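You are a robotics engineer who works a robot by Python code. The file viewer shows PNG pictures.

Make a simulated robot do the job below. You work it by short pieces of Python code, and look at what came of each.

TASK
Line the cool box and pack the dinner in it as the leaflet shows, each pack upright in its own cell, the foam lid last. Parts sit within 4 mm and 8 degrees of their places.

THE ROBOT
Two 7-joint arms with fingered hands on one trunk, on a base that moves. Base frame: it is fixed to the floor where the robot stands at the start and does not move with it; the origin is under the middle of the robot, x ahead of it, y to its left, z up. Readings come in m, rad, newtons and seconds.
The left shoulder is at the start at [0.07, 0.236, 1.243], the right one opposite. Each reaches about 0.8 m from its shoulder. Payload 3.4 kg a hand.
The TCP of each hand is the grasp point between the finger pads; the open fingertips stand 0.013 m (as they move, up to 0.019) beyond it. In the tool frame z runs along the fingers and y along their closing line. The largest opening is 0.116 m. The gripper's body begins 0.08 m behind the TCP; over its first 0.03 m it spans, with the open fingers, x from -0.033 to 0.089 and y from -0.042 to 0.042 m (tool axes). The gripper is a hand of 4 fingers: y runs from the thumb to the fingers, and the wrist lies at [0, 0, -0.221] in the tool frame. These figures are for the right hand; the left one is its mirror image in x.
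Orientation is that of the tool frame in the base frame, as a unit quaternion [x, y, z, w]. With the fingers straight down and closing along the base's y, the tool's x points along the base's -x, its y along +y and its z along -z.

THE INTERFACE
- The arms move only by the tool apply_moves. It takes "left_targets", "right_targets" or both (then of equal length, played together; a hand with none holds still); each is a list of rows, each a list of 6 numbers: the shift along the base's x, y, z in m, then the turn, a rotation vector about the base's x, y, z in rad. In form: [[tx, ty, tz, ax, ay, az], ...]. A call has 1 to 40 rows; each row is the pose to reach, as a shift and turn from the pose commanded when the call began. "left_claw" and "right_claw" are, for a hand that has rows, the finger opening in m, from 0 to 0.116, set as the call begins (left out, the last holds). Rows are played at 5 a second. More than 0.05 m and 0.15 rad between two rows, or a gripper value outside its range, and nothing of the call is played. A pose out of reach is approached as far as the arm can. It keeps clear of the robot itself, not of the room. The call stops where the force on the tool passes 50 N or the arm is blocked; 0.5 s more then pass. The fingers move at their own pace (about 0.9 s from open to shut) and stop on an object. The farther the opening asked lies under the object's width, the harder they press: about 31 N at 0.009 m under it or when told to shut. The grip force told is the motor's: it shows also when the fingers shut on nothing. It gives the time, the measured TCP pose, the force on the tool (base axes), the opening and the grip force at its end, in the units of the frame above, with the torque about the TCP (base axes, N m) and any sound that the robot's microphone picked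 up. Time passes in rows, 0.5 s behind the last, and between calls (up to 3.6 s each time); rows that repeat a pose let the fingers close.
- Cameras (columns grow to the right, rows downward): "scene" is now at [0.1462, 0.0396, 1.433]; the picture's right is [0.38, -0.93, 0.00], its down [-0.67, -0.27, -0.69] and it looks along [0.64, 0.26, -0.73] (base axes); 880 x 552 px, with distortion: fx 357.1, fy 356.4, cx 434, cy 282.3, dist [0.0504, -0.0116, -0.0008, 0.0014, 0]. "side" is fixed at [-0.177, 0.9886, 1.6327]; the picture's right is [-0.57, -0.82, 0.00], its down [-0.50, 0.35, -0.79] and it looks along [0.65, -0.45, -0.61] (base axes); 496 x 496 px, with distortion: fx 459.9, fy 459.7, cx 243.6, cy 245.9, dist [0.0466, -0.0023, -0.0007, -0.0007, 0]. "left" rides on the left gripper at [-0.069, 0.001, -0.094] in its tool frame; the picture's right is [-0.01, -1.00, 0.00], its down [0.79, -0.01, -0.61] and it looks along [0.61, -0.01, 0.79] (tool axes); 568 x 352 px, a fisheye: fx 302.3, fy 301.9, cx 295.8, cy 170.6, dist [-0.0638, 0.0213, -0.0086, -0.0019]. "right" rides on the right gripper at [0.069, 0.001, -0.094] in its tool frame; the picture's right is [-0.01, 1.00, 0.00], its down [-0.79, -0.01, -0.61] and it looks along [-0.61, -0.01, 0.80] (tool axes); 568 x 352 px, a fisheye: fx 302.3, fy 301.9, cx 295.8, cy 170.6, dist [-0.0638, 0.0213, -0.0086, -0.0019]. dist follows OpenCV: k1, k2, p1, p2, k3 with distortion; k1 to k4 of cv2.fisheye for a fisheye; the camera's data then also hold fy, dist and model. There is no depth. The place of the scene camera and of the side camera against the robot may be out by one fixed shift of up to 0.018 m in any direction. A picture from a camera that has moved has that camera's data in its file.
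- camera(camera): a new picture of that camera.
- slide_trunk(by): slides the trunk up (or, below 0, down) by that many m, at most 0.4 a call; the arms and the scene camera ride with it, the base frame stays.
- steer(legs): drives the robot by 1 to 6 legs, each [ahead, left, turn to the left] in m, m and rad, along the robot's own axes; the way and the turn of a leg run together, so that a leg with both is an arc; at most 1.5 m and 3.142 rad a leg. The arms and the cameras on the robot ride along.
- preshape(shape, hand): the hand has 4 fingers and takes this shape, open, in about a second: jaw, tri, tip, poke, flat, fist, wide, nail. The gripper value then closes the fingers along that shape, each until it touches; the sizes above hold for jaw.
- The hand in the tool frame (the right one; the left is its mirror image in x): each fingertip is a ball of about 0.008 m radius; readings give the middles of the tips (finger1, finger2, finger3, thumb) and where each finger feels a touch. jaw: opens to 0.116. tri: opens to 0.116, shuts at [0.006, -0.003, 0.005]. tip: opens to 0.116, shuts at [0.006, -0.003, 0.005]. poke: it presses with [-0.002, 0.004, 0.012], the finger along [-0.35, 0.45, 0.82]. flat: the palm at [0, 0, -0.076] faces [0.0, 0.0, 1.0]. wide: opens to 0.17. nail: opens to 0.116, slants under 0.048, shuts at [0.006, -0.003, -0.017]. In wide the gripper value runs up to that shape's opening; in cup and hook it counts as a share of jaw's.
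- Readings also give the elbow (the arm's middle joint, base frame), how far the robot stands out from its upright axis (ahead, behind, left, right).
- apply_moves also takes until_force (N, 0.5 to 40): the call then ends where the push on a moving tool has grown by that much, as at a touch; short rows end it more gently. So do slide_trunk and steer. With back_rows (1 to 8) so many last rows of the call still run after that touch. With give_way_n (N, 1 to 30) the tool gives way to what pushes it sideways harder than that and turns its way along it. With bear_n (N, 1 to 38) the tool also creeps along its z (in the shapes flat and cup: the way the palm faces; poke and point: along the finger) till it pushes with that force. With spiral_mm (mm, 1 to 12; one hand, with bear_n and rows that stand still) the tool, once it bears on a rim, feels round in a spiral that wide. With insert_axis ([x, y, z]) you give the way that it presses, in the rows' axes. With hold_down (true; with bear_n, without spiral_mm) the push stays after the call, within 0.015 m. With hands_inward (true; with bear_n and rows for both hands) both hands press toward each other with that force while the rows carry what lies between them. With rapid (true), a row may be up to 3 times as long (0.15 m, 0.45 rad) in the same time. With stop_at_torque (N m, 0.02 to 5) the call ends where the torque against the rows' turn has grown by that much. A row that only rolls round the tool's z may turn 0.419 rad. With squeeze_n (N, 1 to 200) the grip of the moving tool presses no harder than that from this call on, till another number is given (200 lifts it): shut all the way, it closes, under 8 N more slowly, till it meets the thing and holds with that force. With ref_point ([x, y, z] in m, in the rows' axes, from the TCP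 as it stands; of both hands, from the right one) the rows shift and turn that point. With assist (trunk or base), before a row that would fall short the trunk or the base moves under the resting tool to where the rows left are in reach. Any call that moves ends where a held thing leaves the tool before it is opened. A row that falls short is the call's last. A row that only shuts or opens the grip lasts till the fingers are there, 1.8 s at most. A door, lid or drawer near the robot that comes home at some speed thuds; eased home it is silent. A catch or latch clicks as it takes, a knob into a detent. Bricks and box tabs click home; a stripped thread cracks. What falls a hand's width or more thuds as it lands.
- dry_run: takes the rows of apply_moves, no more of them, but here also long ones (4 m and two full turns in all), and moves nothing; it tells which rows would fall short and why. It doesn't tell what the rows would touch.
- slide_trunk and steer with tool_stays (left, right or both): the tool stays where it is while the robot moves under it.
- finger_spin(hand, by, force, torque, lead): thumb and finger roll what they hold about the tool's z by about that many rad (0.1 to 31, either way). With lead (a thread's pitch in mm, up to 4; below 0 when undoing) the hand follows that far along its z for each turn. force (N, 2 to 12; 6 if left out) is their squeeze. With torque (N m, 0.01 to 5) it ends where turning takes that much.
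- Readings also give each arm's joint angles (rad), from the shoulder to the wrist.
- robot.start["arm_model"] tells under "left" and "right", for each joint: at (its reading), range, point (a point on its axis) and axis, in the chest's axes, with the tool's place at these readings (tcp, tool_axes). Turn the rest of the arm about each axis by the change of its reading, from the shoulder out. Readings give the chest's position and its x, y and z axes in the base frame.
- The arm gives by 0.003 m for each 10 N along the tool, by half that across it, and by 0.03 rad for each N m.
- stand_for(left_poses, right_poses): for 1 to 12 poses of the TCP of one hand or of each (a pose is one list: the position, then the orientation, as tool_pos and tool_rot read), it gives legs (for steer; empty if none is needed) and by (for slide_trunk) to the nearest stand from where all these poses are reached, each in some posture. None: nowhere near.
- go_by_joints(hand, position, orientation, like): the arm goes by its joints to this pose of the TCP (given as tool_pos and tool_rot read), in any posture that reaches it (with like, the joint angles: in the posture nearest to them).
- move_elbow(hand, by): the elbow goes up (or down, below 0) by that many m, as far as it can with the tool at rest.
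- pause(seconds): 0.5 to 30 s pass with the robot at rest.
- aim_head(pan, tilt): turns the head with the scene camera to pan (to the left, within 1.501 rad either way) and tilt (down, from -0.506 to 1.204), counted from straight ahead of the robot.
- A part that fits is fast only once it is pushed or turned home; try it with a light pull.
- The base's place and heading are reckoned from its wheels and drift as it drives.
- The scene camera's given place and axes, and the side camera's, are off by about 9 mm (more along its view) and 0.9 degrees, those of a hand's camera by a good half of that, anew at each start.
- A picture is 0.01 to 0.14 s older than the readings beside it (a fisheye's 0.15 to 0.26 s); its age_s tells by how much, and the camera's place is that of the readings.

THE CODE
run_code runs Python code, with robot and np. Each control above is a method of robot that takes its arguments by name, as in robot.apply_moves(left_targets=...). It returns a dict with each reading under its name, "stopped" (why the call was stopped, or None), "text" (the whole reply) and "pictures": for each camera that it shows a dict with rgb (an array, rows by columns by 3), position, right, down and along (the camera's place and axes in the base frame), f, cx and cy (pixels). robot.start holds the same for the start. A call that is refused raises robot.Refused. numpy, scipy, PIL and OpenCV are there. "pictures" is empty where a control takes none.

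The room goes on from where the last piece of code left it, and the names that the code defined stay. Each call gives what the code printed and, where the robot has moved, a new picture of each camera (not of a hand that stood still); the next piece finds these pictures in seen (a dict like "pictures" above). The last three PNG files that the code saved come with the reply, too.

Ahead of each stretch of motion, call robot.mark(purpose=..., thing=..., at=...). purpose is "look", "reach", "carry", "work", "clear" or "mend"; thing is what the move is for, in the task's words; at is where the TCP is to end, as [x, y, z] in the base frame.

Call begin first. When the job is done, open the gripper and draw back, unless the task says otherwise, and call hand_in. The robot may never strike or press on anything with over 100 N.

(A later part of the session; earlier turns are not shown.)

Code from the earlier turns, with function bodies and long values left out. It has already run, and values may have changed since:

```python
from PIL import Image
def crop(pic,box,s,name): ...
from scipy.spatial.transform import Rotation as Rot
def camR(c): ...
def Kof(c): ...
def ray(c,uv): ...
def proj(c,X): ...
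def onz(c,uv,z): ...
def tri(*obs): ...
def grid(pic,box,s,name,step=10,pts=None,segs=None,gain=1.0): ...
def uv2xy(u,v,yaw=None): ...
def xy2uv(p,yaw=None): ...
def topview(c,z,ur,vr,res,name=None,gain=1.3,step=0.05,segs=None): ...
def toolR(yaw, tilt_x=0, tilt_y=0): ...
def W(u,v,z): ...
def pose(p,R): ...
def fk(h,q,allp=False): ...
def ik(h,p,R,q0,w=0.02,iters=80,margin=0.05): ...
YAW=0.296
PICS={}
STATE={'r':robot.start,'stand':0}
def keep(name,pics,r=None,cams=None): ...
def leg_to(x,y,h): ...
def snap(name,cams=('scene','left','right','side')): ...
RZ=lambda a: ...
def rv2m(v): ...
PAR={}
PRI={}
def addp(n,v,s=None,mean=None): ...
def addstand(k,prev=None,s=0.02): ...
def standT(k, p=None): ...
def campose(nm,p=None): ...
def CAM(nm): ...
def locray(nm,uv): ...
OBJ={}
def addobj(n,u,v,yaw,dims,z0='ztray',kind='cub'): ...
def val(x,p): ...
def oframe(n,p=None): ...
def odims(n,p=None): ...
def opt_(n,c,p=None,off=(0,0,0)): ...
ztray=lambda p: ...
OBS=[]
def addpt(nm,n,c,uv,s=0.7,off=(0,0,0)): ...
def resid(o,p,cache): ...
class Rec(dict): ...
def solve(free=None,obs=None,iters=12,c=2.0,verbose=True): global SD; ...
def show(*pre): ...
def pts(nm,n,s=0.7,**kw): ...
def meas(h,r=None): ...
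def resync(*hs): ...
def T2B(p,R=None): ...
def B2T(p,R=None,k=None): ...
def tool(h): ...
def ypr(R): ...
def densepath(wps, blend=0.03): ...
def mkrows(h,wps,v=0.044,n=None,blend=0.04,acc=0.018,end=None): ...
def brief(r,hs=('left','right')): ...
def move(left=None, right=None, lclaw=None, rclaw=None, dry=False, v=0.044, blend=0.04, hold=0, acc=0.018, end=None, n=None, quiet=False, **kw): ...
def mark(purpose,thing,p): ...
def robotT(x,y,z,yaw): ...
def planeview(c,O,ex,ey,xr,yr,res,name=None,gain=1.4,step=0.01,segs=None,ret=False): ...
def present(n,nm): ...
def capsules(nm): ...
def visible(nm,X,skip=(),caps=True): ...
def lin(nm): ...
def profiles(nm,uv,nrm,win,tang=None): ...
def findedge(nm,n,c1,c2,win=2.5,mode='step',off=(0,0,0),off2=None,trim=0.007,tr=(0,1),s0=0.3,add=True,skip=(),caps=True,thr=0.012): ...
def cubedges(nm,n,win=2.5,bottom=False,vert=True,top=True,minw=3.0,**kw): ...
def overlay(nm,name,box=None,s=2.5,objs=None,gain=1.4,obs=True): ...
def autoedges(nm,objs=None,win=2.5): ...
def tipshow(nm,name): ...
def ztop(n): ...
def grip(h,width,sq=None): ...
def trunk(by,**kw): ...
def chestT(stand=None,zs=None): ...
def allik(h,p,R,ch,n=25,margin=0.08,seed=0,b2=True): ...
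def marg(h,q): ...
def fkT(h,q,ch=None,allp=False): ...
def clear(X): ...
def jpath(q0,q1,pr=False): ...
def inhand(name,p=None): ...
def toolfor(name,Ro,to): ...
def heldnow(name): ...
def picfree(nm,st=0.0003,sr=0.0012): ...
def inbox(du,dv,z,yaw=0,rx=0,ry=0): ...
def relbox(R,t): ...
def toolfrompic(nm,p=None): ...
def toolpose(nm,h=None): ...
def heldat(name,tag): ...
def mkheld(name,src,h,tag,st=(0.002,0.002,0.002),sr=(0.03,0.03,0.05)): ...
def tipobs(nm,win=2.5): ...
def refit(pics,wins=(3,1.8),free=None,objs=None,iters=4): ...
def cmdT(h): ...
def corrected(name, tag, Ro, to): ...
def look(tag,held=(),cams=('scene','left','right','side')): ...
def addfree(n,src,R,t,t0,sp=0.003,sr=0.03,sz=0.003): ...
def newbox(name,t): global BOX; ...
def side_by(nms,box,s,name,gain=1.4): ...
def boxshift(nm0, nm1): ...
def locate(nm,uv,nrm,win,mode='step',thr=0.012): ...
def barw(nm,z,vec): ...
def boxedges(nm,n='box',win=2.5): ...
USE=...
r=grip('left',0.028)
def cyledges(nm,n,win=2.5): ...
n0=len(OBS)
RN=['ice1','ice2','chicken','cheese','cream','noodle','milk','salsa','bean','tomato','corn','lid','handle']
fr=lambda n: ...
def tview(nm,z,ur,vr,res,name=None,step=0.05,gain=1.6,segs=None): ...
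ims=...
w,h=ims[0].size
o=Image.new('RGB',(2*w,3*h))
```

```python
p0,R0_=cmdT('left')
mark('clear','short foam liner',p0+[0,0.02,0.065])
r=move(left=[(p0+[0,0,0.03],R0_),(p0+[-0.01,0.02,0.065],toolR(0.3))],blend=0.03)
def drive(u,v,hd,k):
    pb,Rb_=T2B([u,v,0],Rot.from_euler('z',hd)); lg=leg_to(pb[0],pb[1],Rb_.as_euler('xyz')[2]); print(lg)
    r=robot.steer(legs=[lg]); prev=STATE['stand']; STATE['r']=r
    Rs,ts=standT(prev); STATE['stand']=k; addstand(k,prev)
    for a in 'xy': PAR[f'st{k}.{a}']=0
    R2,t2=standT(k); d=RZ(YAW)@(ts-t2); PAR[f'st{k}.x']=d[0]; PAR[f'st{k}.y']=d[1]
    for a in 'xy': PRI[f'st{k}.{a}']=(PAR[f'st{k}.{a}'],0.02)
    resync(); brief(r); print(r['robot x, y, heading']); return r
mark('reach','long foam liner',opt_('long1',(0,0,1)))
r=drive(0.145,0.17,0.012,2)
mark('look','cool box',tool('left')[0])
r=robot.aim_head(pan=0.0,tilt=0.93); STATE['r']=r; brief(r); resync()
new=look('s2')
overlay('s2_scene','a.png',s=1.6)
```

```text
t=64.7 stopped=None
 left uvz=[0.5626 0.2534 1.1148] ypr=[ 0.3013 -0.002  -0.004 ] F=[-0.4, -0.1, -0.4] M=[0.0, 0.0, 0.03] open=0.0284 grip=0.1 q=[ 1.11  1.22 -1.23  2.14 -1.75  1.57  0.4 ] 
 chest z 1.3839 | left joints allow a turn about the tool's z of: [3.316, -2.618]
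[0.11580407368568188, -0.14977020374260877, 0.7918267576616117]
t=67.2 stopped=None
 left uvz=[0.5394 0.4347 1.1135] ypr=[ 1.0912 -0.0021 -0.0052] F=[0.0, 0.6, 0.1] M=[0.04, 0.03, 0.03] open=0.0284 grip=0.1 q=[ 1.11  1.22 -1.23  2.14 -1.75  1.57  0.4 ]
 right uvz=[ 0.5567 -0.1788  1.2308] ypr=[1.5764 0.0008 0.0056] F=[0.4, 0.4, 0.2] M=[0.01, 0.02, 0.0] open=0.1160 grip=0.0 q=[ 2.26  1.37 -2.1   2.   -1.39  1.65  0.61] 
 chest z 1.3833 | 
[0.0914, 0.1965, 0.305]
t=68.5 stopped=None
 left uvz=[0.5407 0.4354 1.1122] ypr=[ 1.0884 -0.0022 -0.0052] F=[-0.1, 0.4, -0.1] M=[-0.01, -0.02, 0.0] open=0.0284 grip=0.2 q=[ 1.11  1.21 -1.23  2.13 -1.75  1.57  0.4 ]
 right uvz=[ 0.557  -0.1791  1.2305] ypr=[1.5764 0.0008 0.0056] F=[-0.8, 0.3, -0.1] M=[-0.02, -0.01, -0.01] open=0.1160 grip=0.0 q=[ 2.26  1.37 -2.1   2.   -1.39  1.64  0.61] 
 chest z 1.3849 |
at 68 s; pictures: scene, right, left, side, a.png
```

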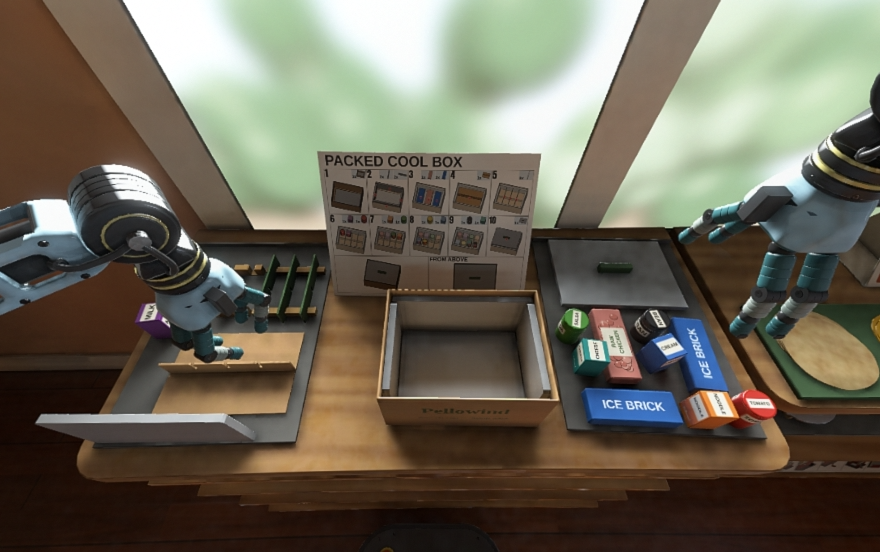

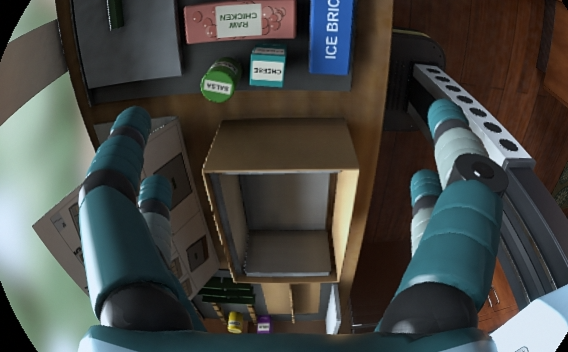

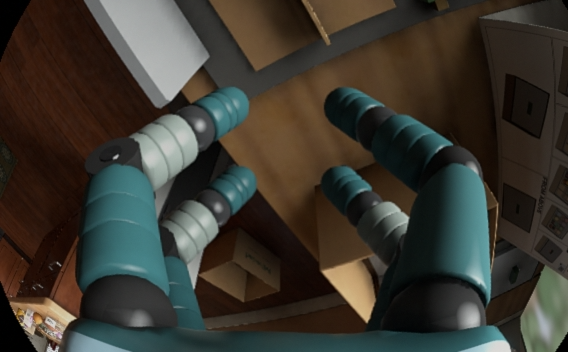

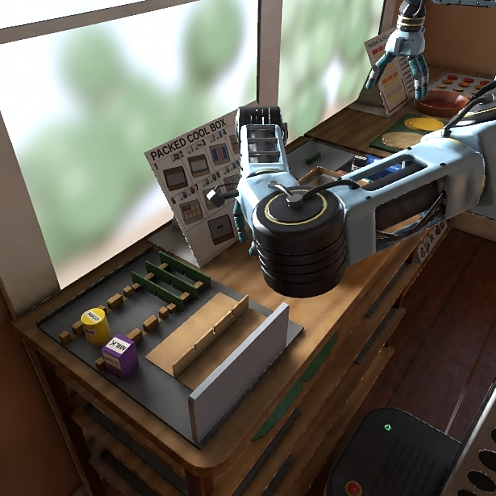

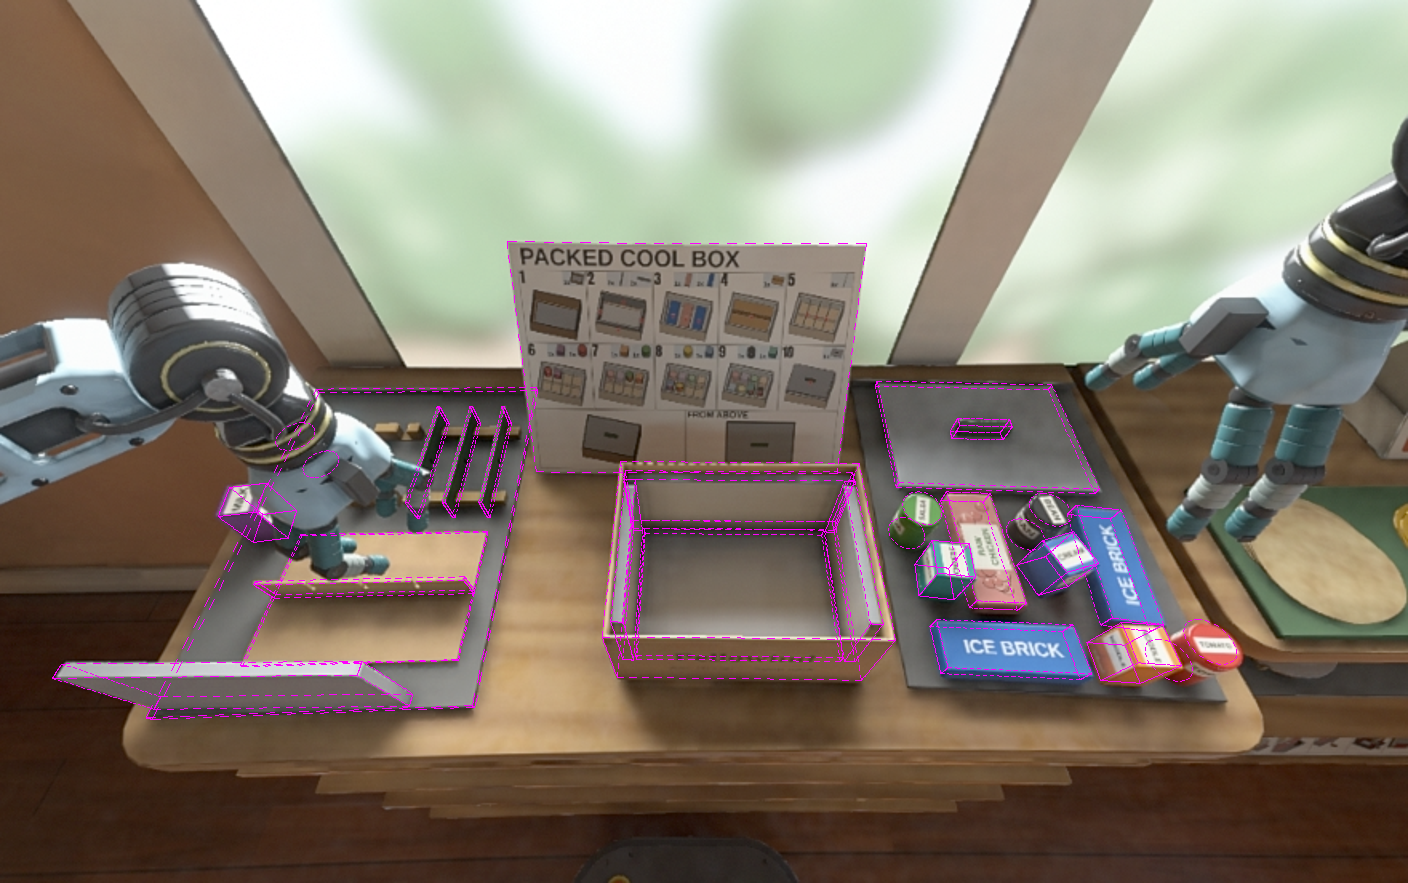

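```python
for n in('linB','linR','linL'): OBJ[n]['noedge']=True
OLD=['box','long1','shelf','rib','div1','div2','div3','leaf']
S2=['s2_scene','s2_left','s2_right']
refit(S2,(4,2),free=lambda n:n.startswith('st2'),objs=OLD)
show('st2')
USE+=S2
PR=['s0_right','s1_right','a1_scene','l1_scene','h2_left','d2_left','s2_scene','s2_right','s0_side','h3_side','a2_left','a3_left','h3_scene']
for nm in PR:
    if nm not in USE: USE.append(nm)
for w in(3,1.8):
    for nm in PR: autoedges(nm,RN,w)
    solve(free=fr,obs=[o for o in OBS if o['obj'] in RN],iters=4,verbose=False)
for nm in S2: autoedges(nm,None,1.8)
solve(iters=3)
show('st2','scene.','left.','right.','box.','zt','dtray','long1','ice','chk','chicken','pk','cheese','cream','noodle','milk','can','salsa','bean','tomato','corn','lid','hd')
overlay('s2_scene','a.png',(540,225,790,445),5.5,objs=RN); overlay('s2_right','b.png',(50,0,370,130),4.4,objs=RN); overlay('s2_left','c.png')
```

```text
s2_scene 122 rms 0.30 | s2_left 48 rms 0.71 | s2_right 96 rms 0.50 | 
st2: .x=-0.0018(0.1) .y=0.0038(0.2) .h=-0.0008(0.4)
a1_left 189 rms 0.83 med 0.20 | a1_right 63 rms 0.60 med 0.35 | a1_scene 532 rms 0.36 med 0.13 | a2_left 109 rms 0.42 med 0.11 | a2_scene 173 rms 0.27 med 0.07 | a2_side 153 rms 0.15 med 0.09 | a3_left 111 rms 0.26 med 0.13 | a3_scene 160 rms 0.28 med 0.08 | a3_side 129 rms 0.17 med 0.09 | d1_left 35 rms 0.61 med 0.45 | d1_scene 130 rms 0.20 med 0.09 | d2_left 162 rms 0.45 med 0.26 | d2_scene 104 rms 0.33 med 0.11 | d3_left 75 rms 0.31 med 0.14 | d3_right 55 rms 0.35 med 0.25 | d3_scene 145 rms 0.35 med 0.09 | d3_side 120 rms 0.19 med 0.12 | g1_left 81 rms 0.31 med 0.13 | h1_left 35 rms 0.44 med 0.33 | h1_right 56 rms 0.27 med 0.12 | h1_scene 151 rms 0.16 med 0.08 | h1_side 191 rms 0.16 med 0.09 | h2_left 209 rms 0.58 med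 0.25 | h2_right 63 rms 0.35 med 0.18 | h2_scene 126 rms 0.32 med 0.12 | h2_side 175 rms 0.24 med 0.11 | h3_left 95 rms 0.34 med 0.17 | h3_right 54 rms 0.32 med 0.21 | h3_scene 398 rms 0.35 med 0.15 | h3_side 167 rms 0.26 med 0.13 | l1_left 99 rms 0.41 med 0.18 | l1_scene 431 rms 0.29 med 0.13 | l1_side 203 rms 0.16 med 0.10 | m1_left 99 rms 0.36 med 0.16 | m1_right 55 rms 0.27 med 0.15 | m1_scene 204 rms 0.19 med 0.09 | m1_side 184 rms 0.15 med 0.09 | r1_left 30 rms 0.58 med 0.30 | r1_right 47 rms 0.26 med 0.13 | r1_scene 112 rms 0.30 med 0.09 | r1_side 186 rms 0.20 med 0.11 | r2_scene 94 rms 0.34 med 0.13 | s0_left 64 rms 0.93 med 0.57 | s0_right 435 rms 0.52 med 0.23 | s0_scene 216 rms 0.34 med 0.14 | s0_side 423 rms 0.43 med 0.15 | s1_left 232 rms 0.69 med 0.22 | s1_right 330 rms 0.43 med 0.20 | s1_scene 288 rms 0.33 med 0.11 | s2_left 62 rms 0.24 med 0.08 | s2_right 187 rms 0.38 med 0.21 | s2_scene 353 rms 0.30 med 0.14 | 
st2: .x=-0.0019(0.8) .y=0.0041(0.9) .h=-0.0015(1.4)
scene.: tx=0.0033(2.0) rx=-0.0033(0.7) ty=-0.0012(3.5) ry=0.0058(0.7) tz=-0.0007(3.9) rz=-0.0002(0.6)
left.: tx=0.0041(0.2) rx=-0.0038(0.6) ty=0.0035(0.3) ry=-0.0017(0.6) tz=0.0005(0.4) rz=0.0010(0.7)
right.: tx=0.0017(0.2) rx=-0.0023(0.7) ty=0.0008(0.3) ry=0.0083(0.8) tz=-0.0031(0.4) rz=0.0127(0.8)
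box.: W=0.1994(0.2) L=0.2702(0.2) H=0.1341(1.2) u=0.5753(0.7) v=0.1087(0.7) yaw=0.0002(1.4)
zt: =0.8995(1.3)
dtray: =0.0080(1.2)
long1: .u=0.4507(1.1) .v=0.5895(0.8) .yaw=0.0018(1.5)
ice: .W=0.0528(0.2) .L=0.1481(0.3) .H=0.0236(0.5) 1.u=0.5068(0.7) 1.v=-0.1857(0.7) 1.yaw=1.5444(2.6) 2.u=0.6095(0.8) 2.v=-0.3406(0.8) 2.yaw=-0.1074(4.3)
chk: .W=0.0539(0.2) .L=0.1461(0.3) .H=0.0243(0.5)
chicken: .u=0.6282(0.7) .v=-0.1918(0.8) .yaw=-0.0131(3.2)
pk: .A=0.0404(0.1) .B=0.0418(0.1) .H=0.0647(0.4)
cheese: .u=0.5890(0.7) .v=-0.1315(0.7) .yaw=-0.1158(4.5)
cream: .u=0.5988(0.8) .v=-0.2621(0.8) .yaw=0.3477(5.7)
noodle: .u=0.4981(0.8) .v=-0.3012(0.8) .yaw=-0.0312(4.7)
milk: .u=0.6596(1.2) .v=0.6941(0.9) .yaw=0.1533(5.6)
can: .D=0.0456(0.2) .H=0.0618(0.5)
salsa: .u=0.6550(0.7) .v=-0.1120(0.8) .yaw=0.0000(1000.0)
bean: .u=0.6562(0.8) .v=-0.2620(0.9) .yaw=0.0000(1000.0)
tomato: .u=0.5015(0.8) .v=-0.3652(0.9) .yaw=-0.0000(1000.0)
corn: .u=0.7564(1.2) .v=0.6760(0.9) .yaw=0.0000(1000.0)
lid: .W=0.1863(0.5) .L=0.2572(0.7) .H=0.0114(0.6) .u=0.8130(0.9) .v=-0.2457(1.0) .yaw=-0.0182(3.0)
hd: .W=0.0136(0.4) .L=0.0706(2.8) .H=0.0197(0.3)
at 68 s; pictures: a.png, b.png, c.png
```

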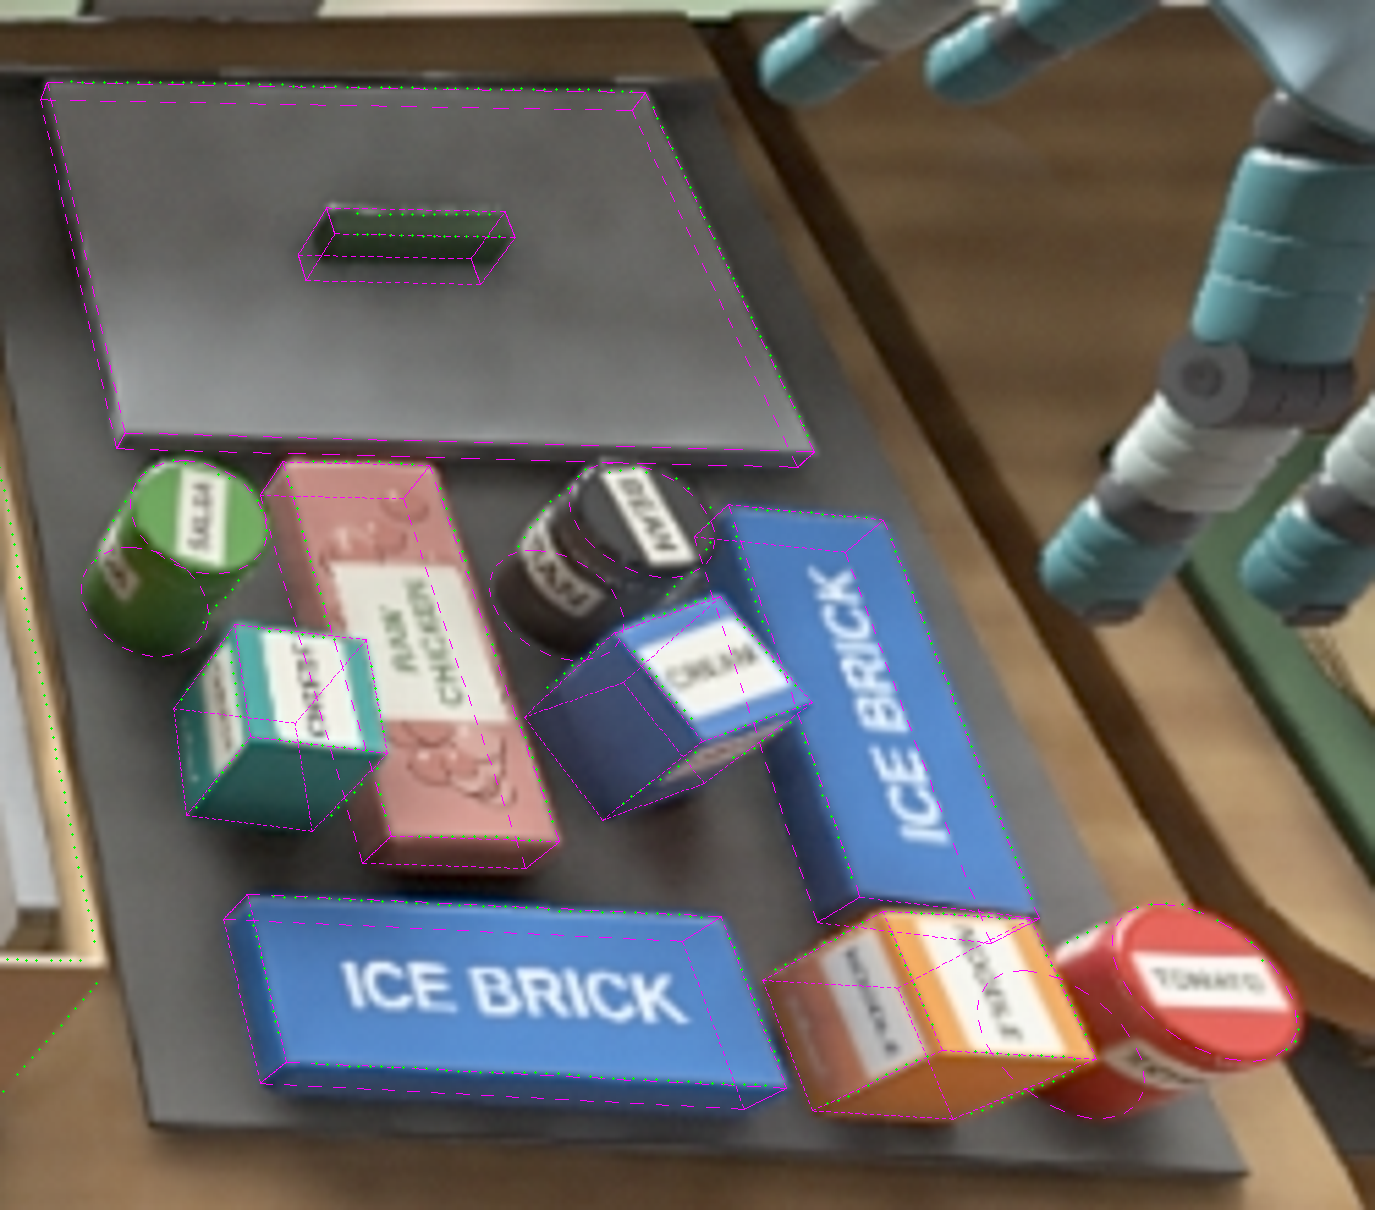

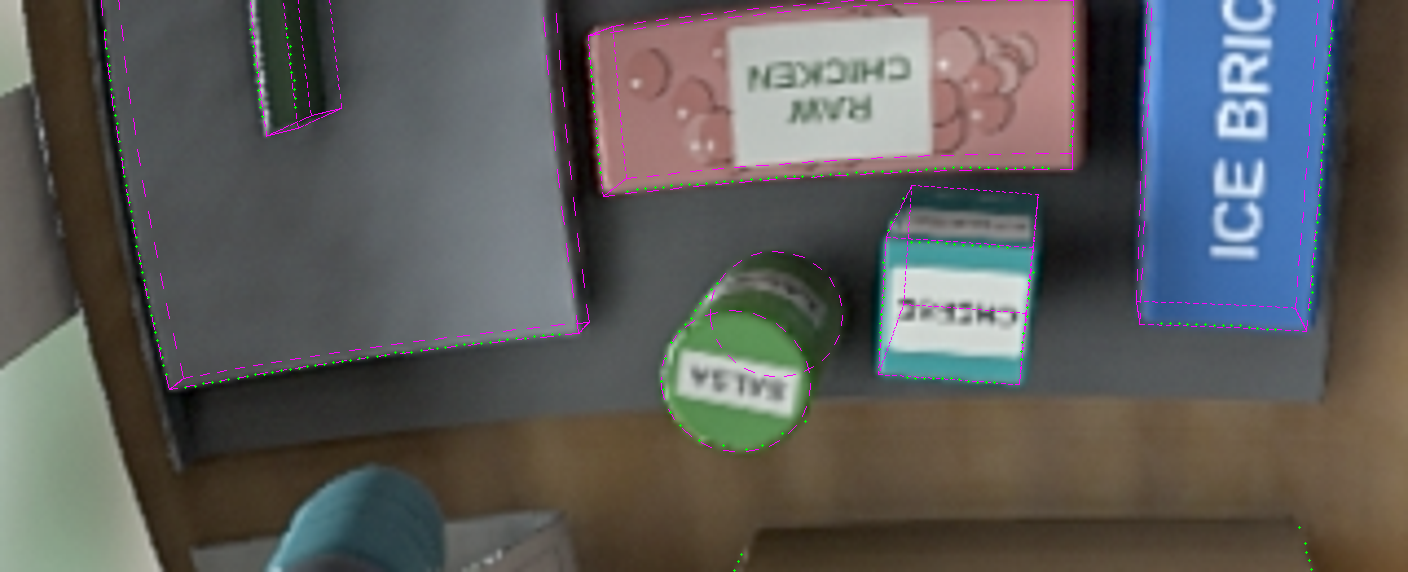

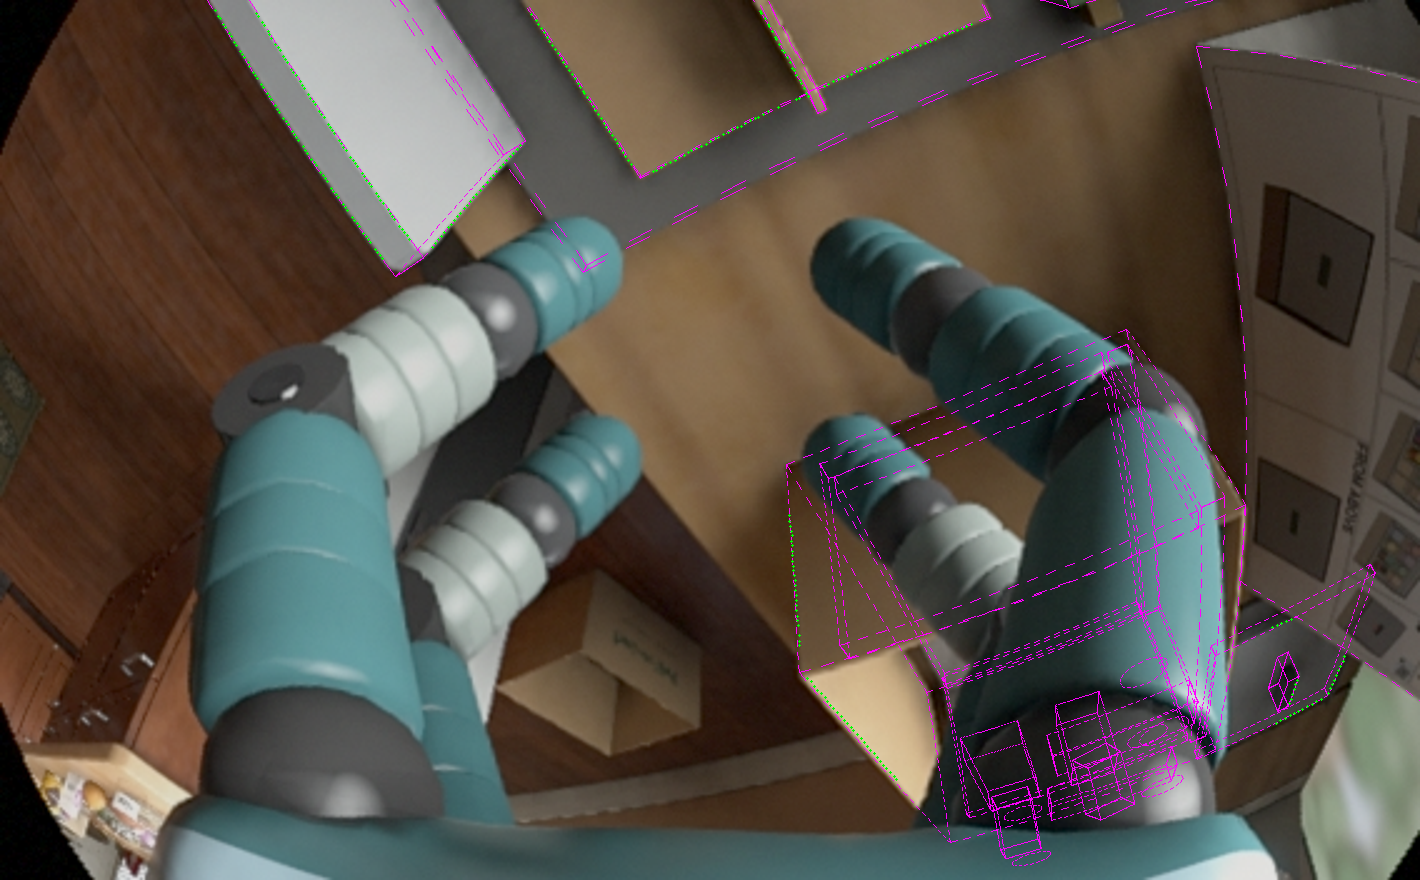

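```python
g=opt_('long1',(0,0,1),off=(0,0,-0.0025)); Rg=toolR(PAR['long1.yaw']+np.pi/2); print(g)
LW=[(g+[0.005,-0.01,0.075],Rg),(g,Rg)]
zr=ztop('box'); hv=inbox(-0.089,0,zr+0.125)[1]
d=move(left=LW+[(g+[0,0,0.05],Rg),(np.array([0.51,0.42,hv[2]+0.012]),Rg),(hv+[0.01,0.08,0.012],Rg),(hv,Rg),(hv-[0,0,0.11],Rg)],dry=True,blend=0.05)
if 'every row' in d['text']:
    mark('reach','long foam liner',g)
    r=move(left=LW,blend=0.05,end=0.007)
    print(r['left_elbow'])
    new=look('a4',cams=('left','scene','side'))
    refit(new,(5,2),free=lambda n:n.startswith('a4_'),objs=OLD)
    print(toolfrompic('a4_left')[0]-g)
    overlay('a4_left','a.png',obs=False)
```

```text
[0.4507 0.5895 1.0219]
22 rows: every row is in reach
left fingertips at the last pose, as now bent (base frame): [[0.409, 0.253, 1.046], [0.42, 0.216, 1.046], [0.462, 0.229, 1.045], [0.45, 0.264, 1.045]]
t=70.9 stopped=None
 left uvz=[0.4492 0.5887 1.0219] ypr=[1.5715 0.0032 0.0024] F=[0.6, -0.2, 0.6] M=[0.0, -0.01, -0.03] open=0.0284 grip=0.2 q=[ 0.85  1.74 -1.4   2.14 -1.79  1.05  0.46] 
 chest z 1.3839 | left joints allow a turn about the tool's z of: [3.316, -2.443]
[-0.0051, 0.703, 1.3984]
a4_left 53 rms 0.41 | a4_scene 120 rms 0.15 | a4_side 84 rms 0.36 | 
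[-0.0004 -0.001  -0.0002]
at 71 s; pictures: scene, left, side, a.png
```

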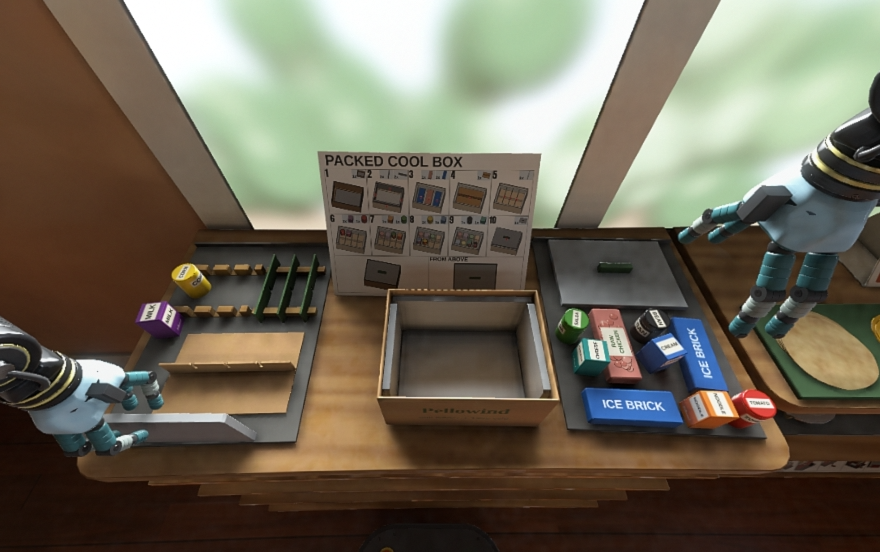

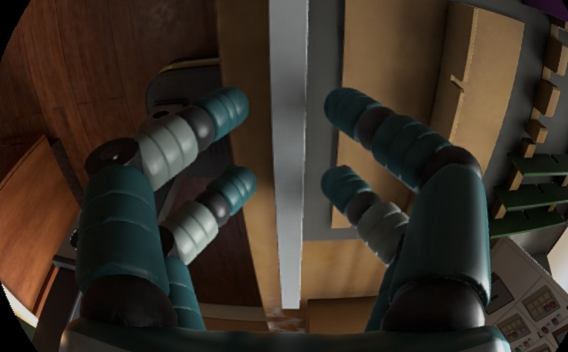

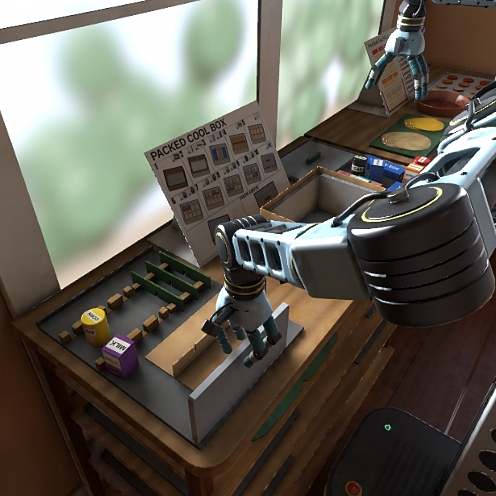

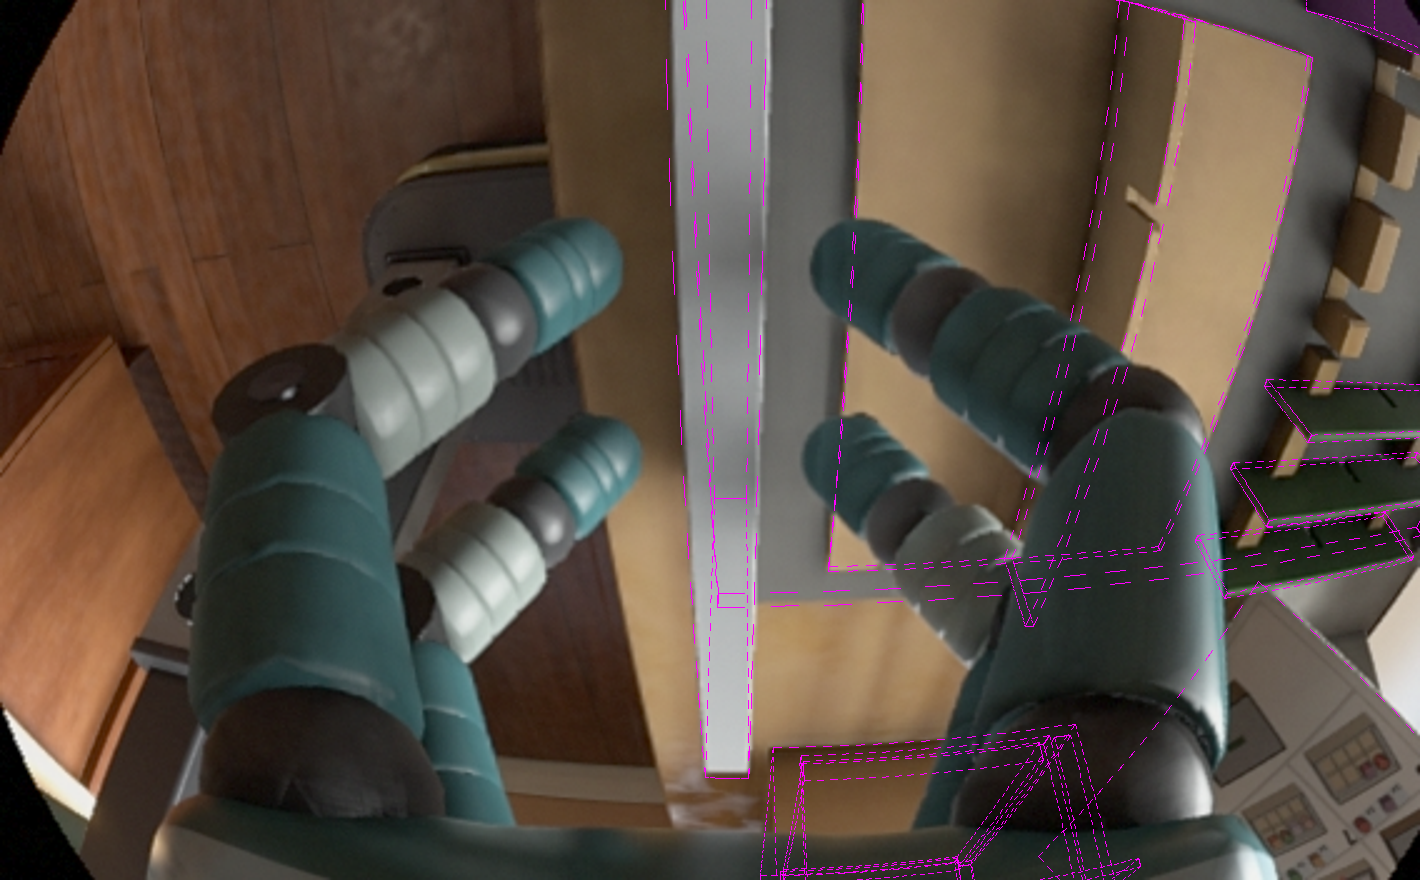

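```python
USE+=new
mkheld('H4','long1','left','a4',sr=(0.008,0.02,0.05)); OBJ['long1']['t1']=STATE['r']['clock']+0.1
r=grip('left',0.0,16)
tp=np.array(r['left_fingertips']); PAR['H4.dx']=-(tp[:,1].mean()+0.0007)
p0,R0_=cmdT('left'); zr=ztop('box')
pt,Rt=toolfor('H4',*inbox(-0.088,0,zr+0.009)); print(pt,ypr(Rt))
LW=[(p0+[0.003,0,0.06],R0_),(np.array([0.51,0.43,pt[2]+0.014]),Rt),(pt+[0.01,0.08,0.014],Rt),(pt,Rt)]
d=move(left=LW,dry=True,blend=[0.03,0.06,0.06],end=0.008)
if 'every row' in d['text']:
    mark('carry','long foam liner',pt-[0,0,0.11])
    r=move(left=LW,blend=[0.03,0.06,0.06],end=0.008,acc=0.012)
    new=look('h4',['H4']); USE+=new
    refit(new,(4,2,1.8),free=lambda n:n.startswith('h4_') or n.startswith('H4'))
    show('H4.'); print(relbox(*oframe('H4@h4')))
    overlay('h4_scene','a.png',(350,310,590,450),5.5,objs=['H4@h4','box']); overlay('h4_right','b.png',(190,100,400,350),5,objs=['H4@h4','box','linL','linR']); overlay('h4_left','c.png',objs=['H4@h4','box','linR'])
```

```text
t=72.3 stopped=None
 left uvz=[0.4495 0.5888 1.022 ] ypr=[1.5715 0.0032 0.0024] F=[-0.3, -0.2, 0.3] M=[0.02, -0.01, -0.03] open=0.0075 grip=16.3 q=[ 0.85  1.74 -1.4   2.14 -1.79  1.05  0.46] 
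 chest z 1.3839 | left_mean force: [-0.09, -0.19, 0.26] ; left_touch: [[-0.0185, 0.0078, 0.0043], [0.0179, 0.0078, 0.004], [0.0185, -0.0052, 0.0038], [-0.0173, -0.0049, 0.0041]] ; right_mean force: [0.15, -0.09, -0.1] ; left joints allow a turn about the tool's z of: [3.316, -2.443]
 tips [[-0.0194, 0.0145, 0.0035], [0.0191, 0.0134, 0.0035], [0.0194, -0.0094, 0.0042], [-0.0181, -0.0088, 0.004]]
[0.49   0.1076 1.1568] [1.568  0.0006 0.0014]
17 rows: every row is in reach
left fingertips at the last pose, as now bent (base frame): [[0.42, 0.255, 1.154], [0.433, 0.219, 1.154], [0.454, 0.226, 1.154], [0.443, 0.261, 1.154]]
t=77.1 stopped=None
 left uvz=[0.49   0.1056 1.1574] ypr=[1.5715 0.002  0.004 ] F=[0.2, 0.1, -0.4] M=[0.0, 0.0, 0.01] open=0.0083 grip=16.1 q=[ 1.38  0.11 -1.44  1.81 -1.73  1.72  1.66] 
 chest z 1.3871 | left_touch: [[-0.0191, 0.0082, 0.0035], [0.0178, 0.0063, 0.0037], [0.0193, -0.0048, 0.0034], [-0.0185, -0.0038, 0.0028]] ; left joints allow a turn about the tool's z of: [4.538, -1.396]
h4_scene 311 rms 0.30 | h4_left 71 rms 0.36 | h4_right 203 rms 0.42 | h4_side 157 rms 0.22 | 
H4.: dx=-0.0016(0.1) ax=0.0026(3.6) dy=0.0007(0.5) ay=-0.0087(2.7) dz=0.0006(0.5) az=0.0264(1.1)
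(array([-0.0852, -0.0017,  1.043 ]), array([ 0.0036, -0.0113,  0.0297]))
at 77 s; pictures: scene, left, side, a.png, b.png, c.png
```

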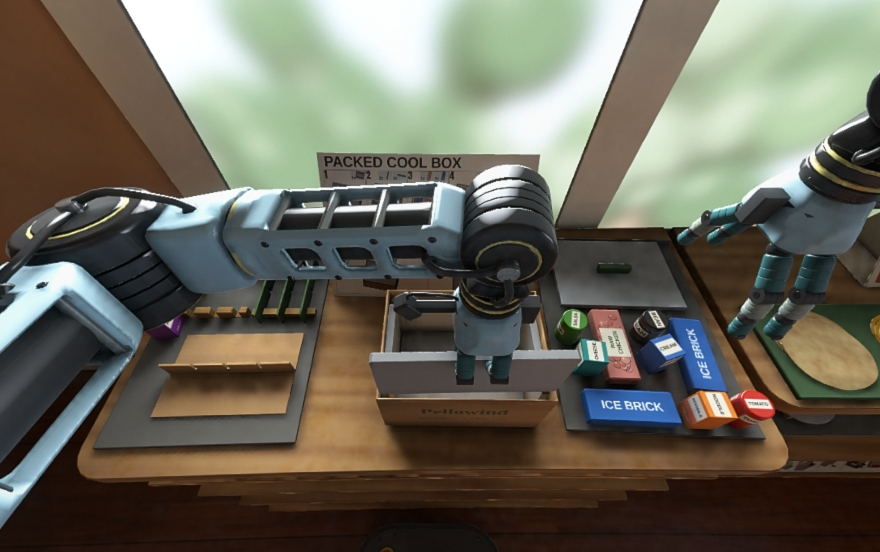

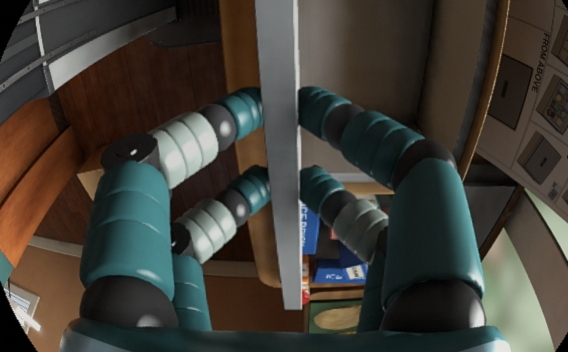

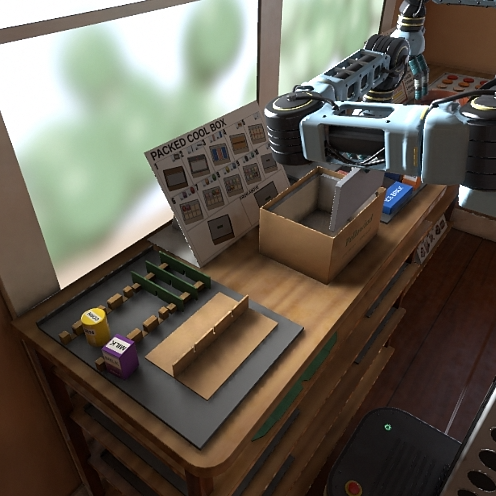

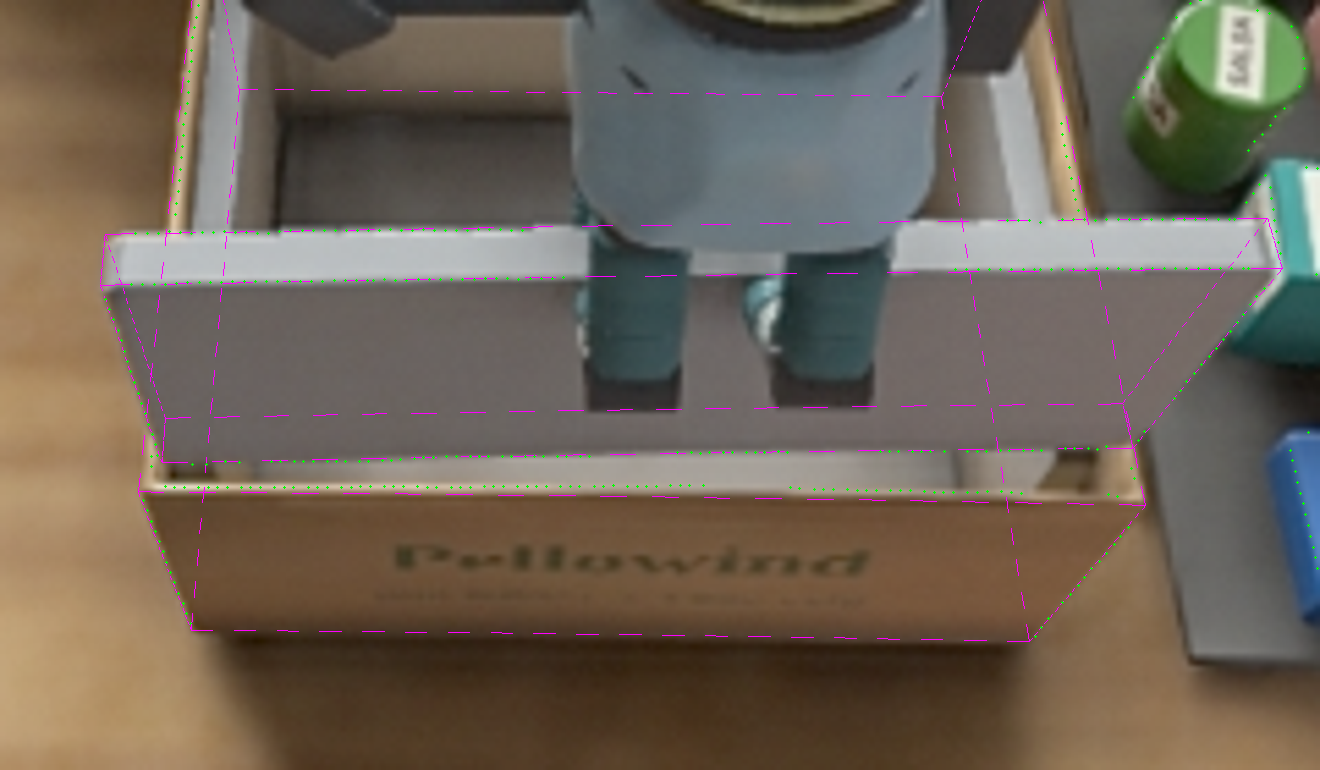

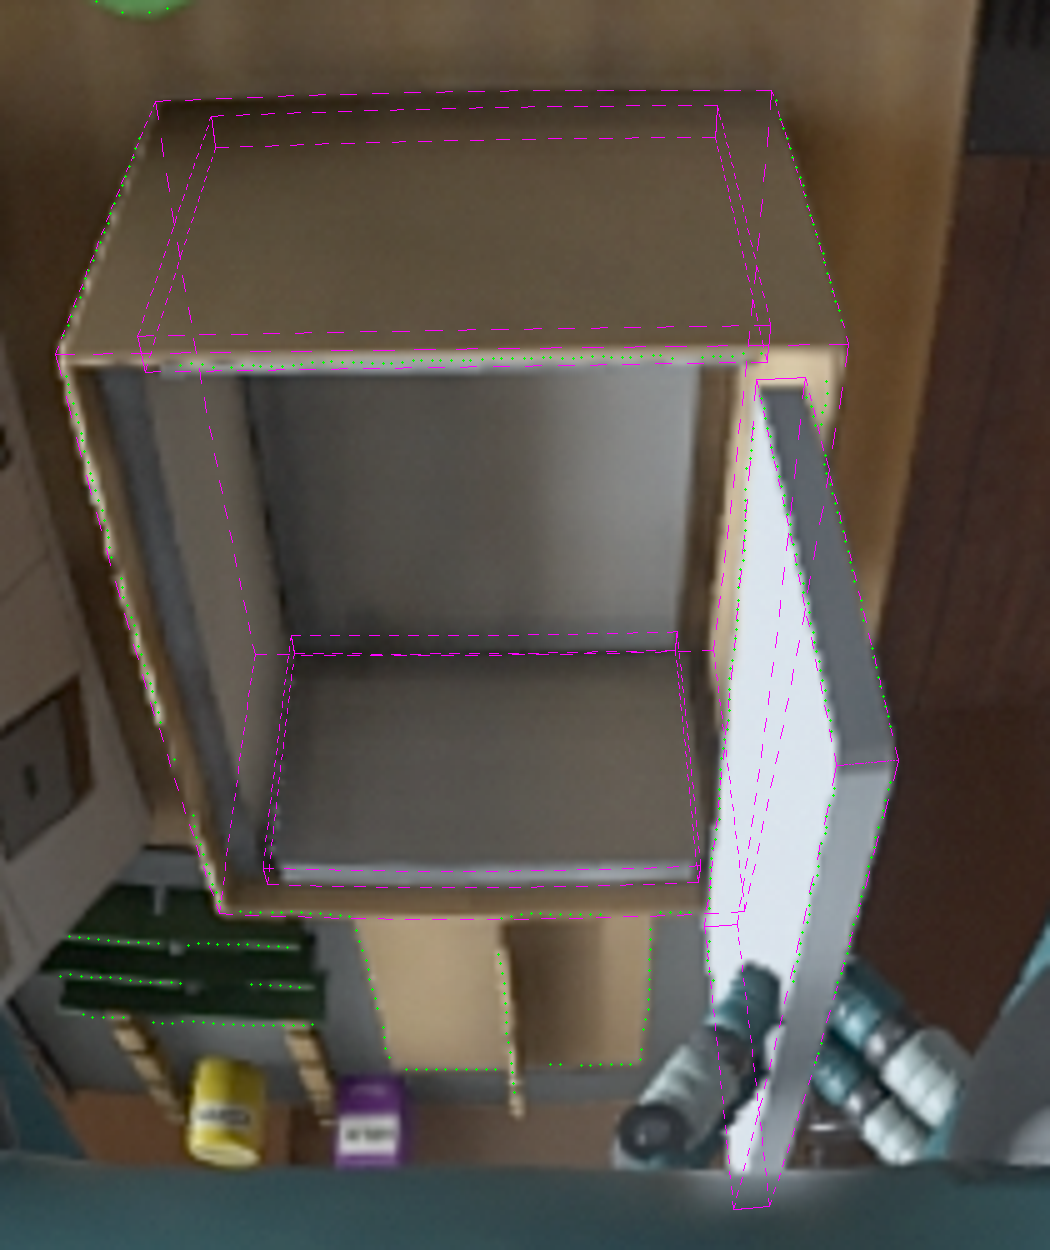

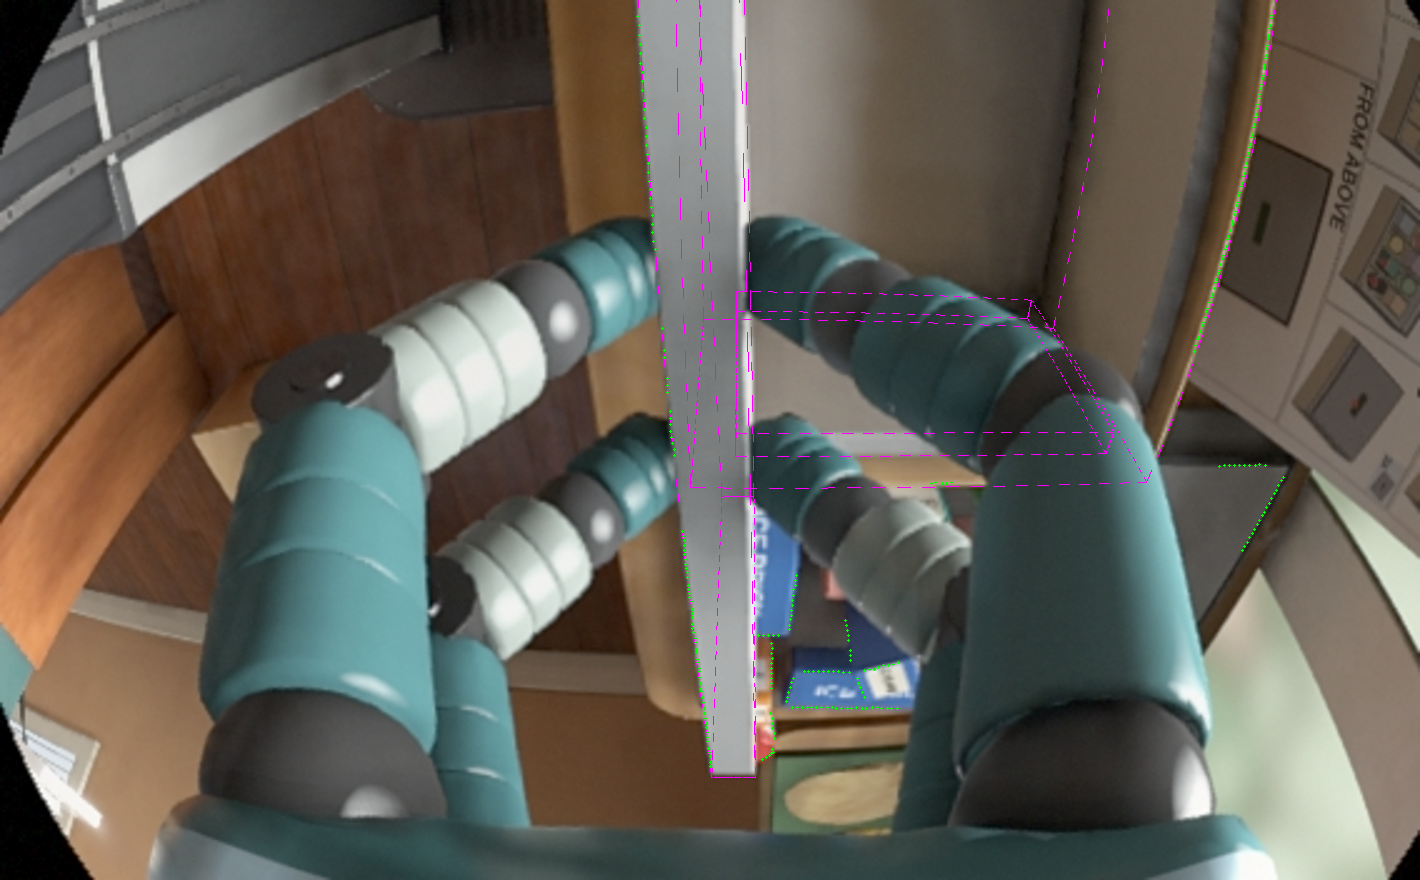

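```python
zr=ztop('box')
p1,R1=corrected('H4','h4',*inbox(-0.0884,0.0,zr+0.002))
r=move(left=[(p1,R1)],acc=0.006,end=0.005,hold=1)
new=look('h5',['H4']); USE+=new
refit(new,(3,1.8),free=lambda n:n.startswith('h5_') or n.startswith('H4') or n.startswith('h4_'))
show('H4.'); print(relbox(*oframe('H4@h5')))
overlay('h5_scene','a.png',(360,340,580,420),6.4,objs=['H4@h5','box'],obs=False); overlay('h5_right','b.png',(310,150,390,310),8,objs=['H4@h5','box','linL','linR'],obs=False); side_by(['h5_scene'],(360,340,580,420),6.4,'c.png')
```

```text
t=78.3 stopped=None
 left uvz=[0.4879 0.1076 1.1494] ypr=[ 1.5399 -0.0088 -0.0014] F=[0.0, 0.0, -0.3] M=[-0.01, -0.01, -0.01] open=0.0082 grip=16.3 q=[ 1.37  0.13 -1.45  1.82 -1.74  1.71  1.62] 
 chest z 1.3871 | left_touch: [[-0.0187, 0.0077, 0.0039], [0.0177, 0.0068, 0.0041], [0.0191, -0.0051, 0.0044], [-0.0179, -0.0043, 0.0041]] ; left joints allow a turn about the tool's z of: [4.538, -1.396]
h5_scene 313 rms 0.33 | h5_left 72 rms 0.36 | h5_right 202 rms 0.39 | h5_side 158 rms 0.28 | 
H4.: dx=-0.0015(0.1) ax=0.0034(2.6) dy=0.0003(0.4) ay=-0.0093(1.9) dz=0.0007(0.4) az=0.0266(0.8)
(array([-0.0888,  0.0002,  1.0358]), array([-0.    ,  0.0004, -0.0025]))
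at 78 s; pictures: scene, left, side, a.png, b.png, c.png
```

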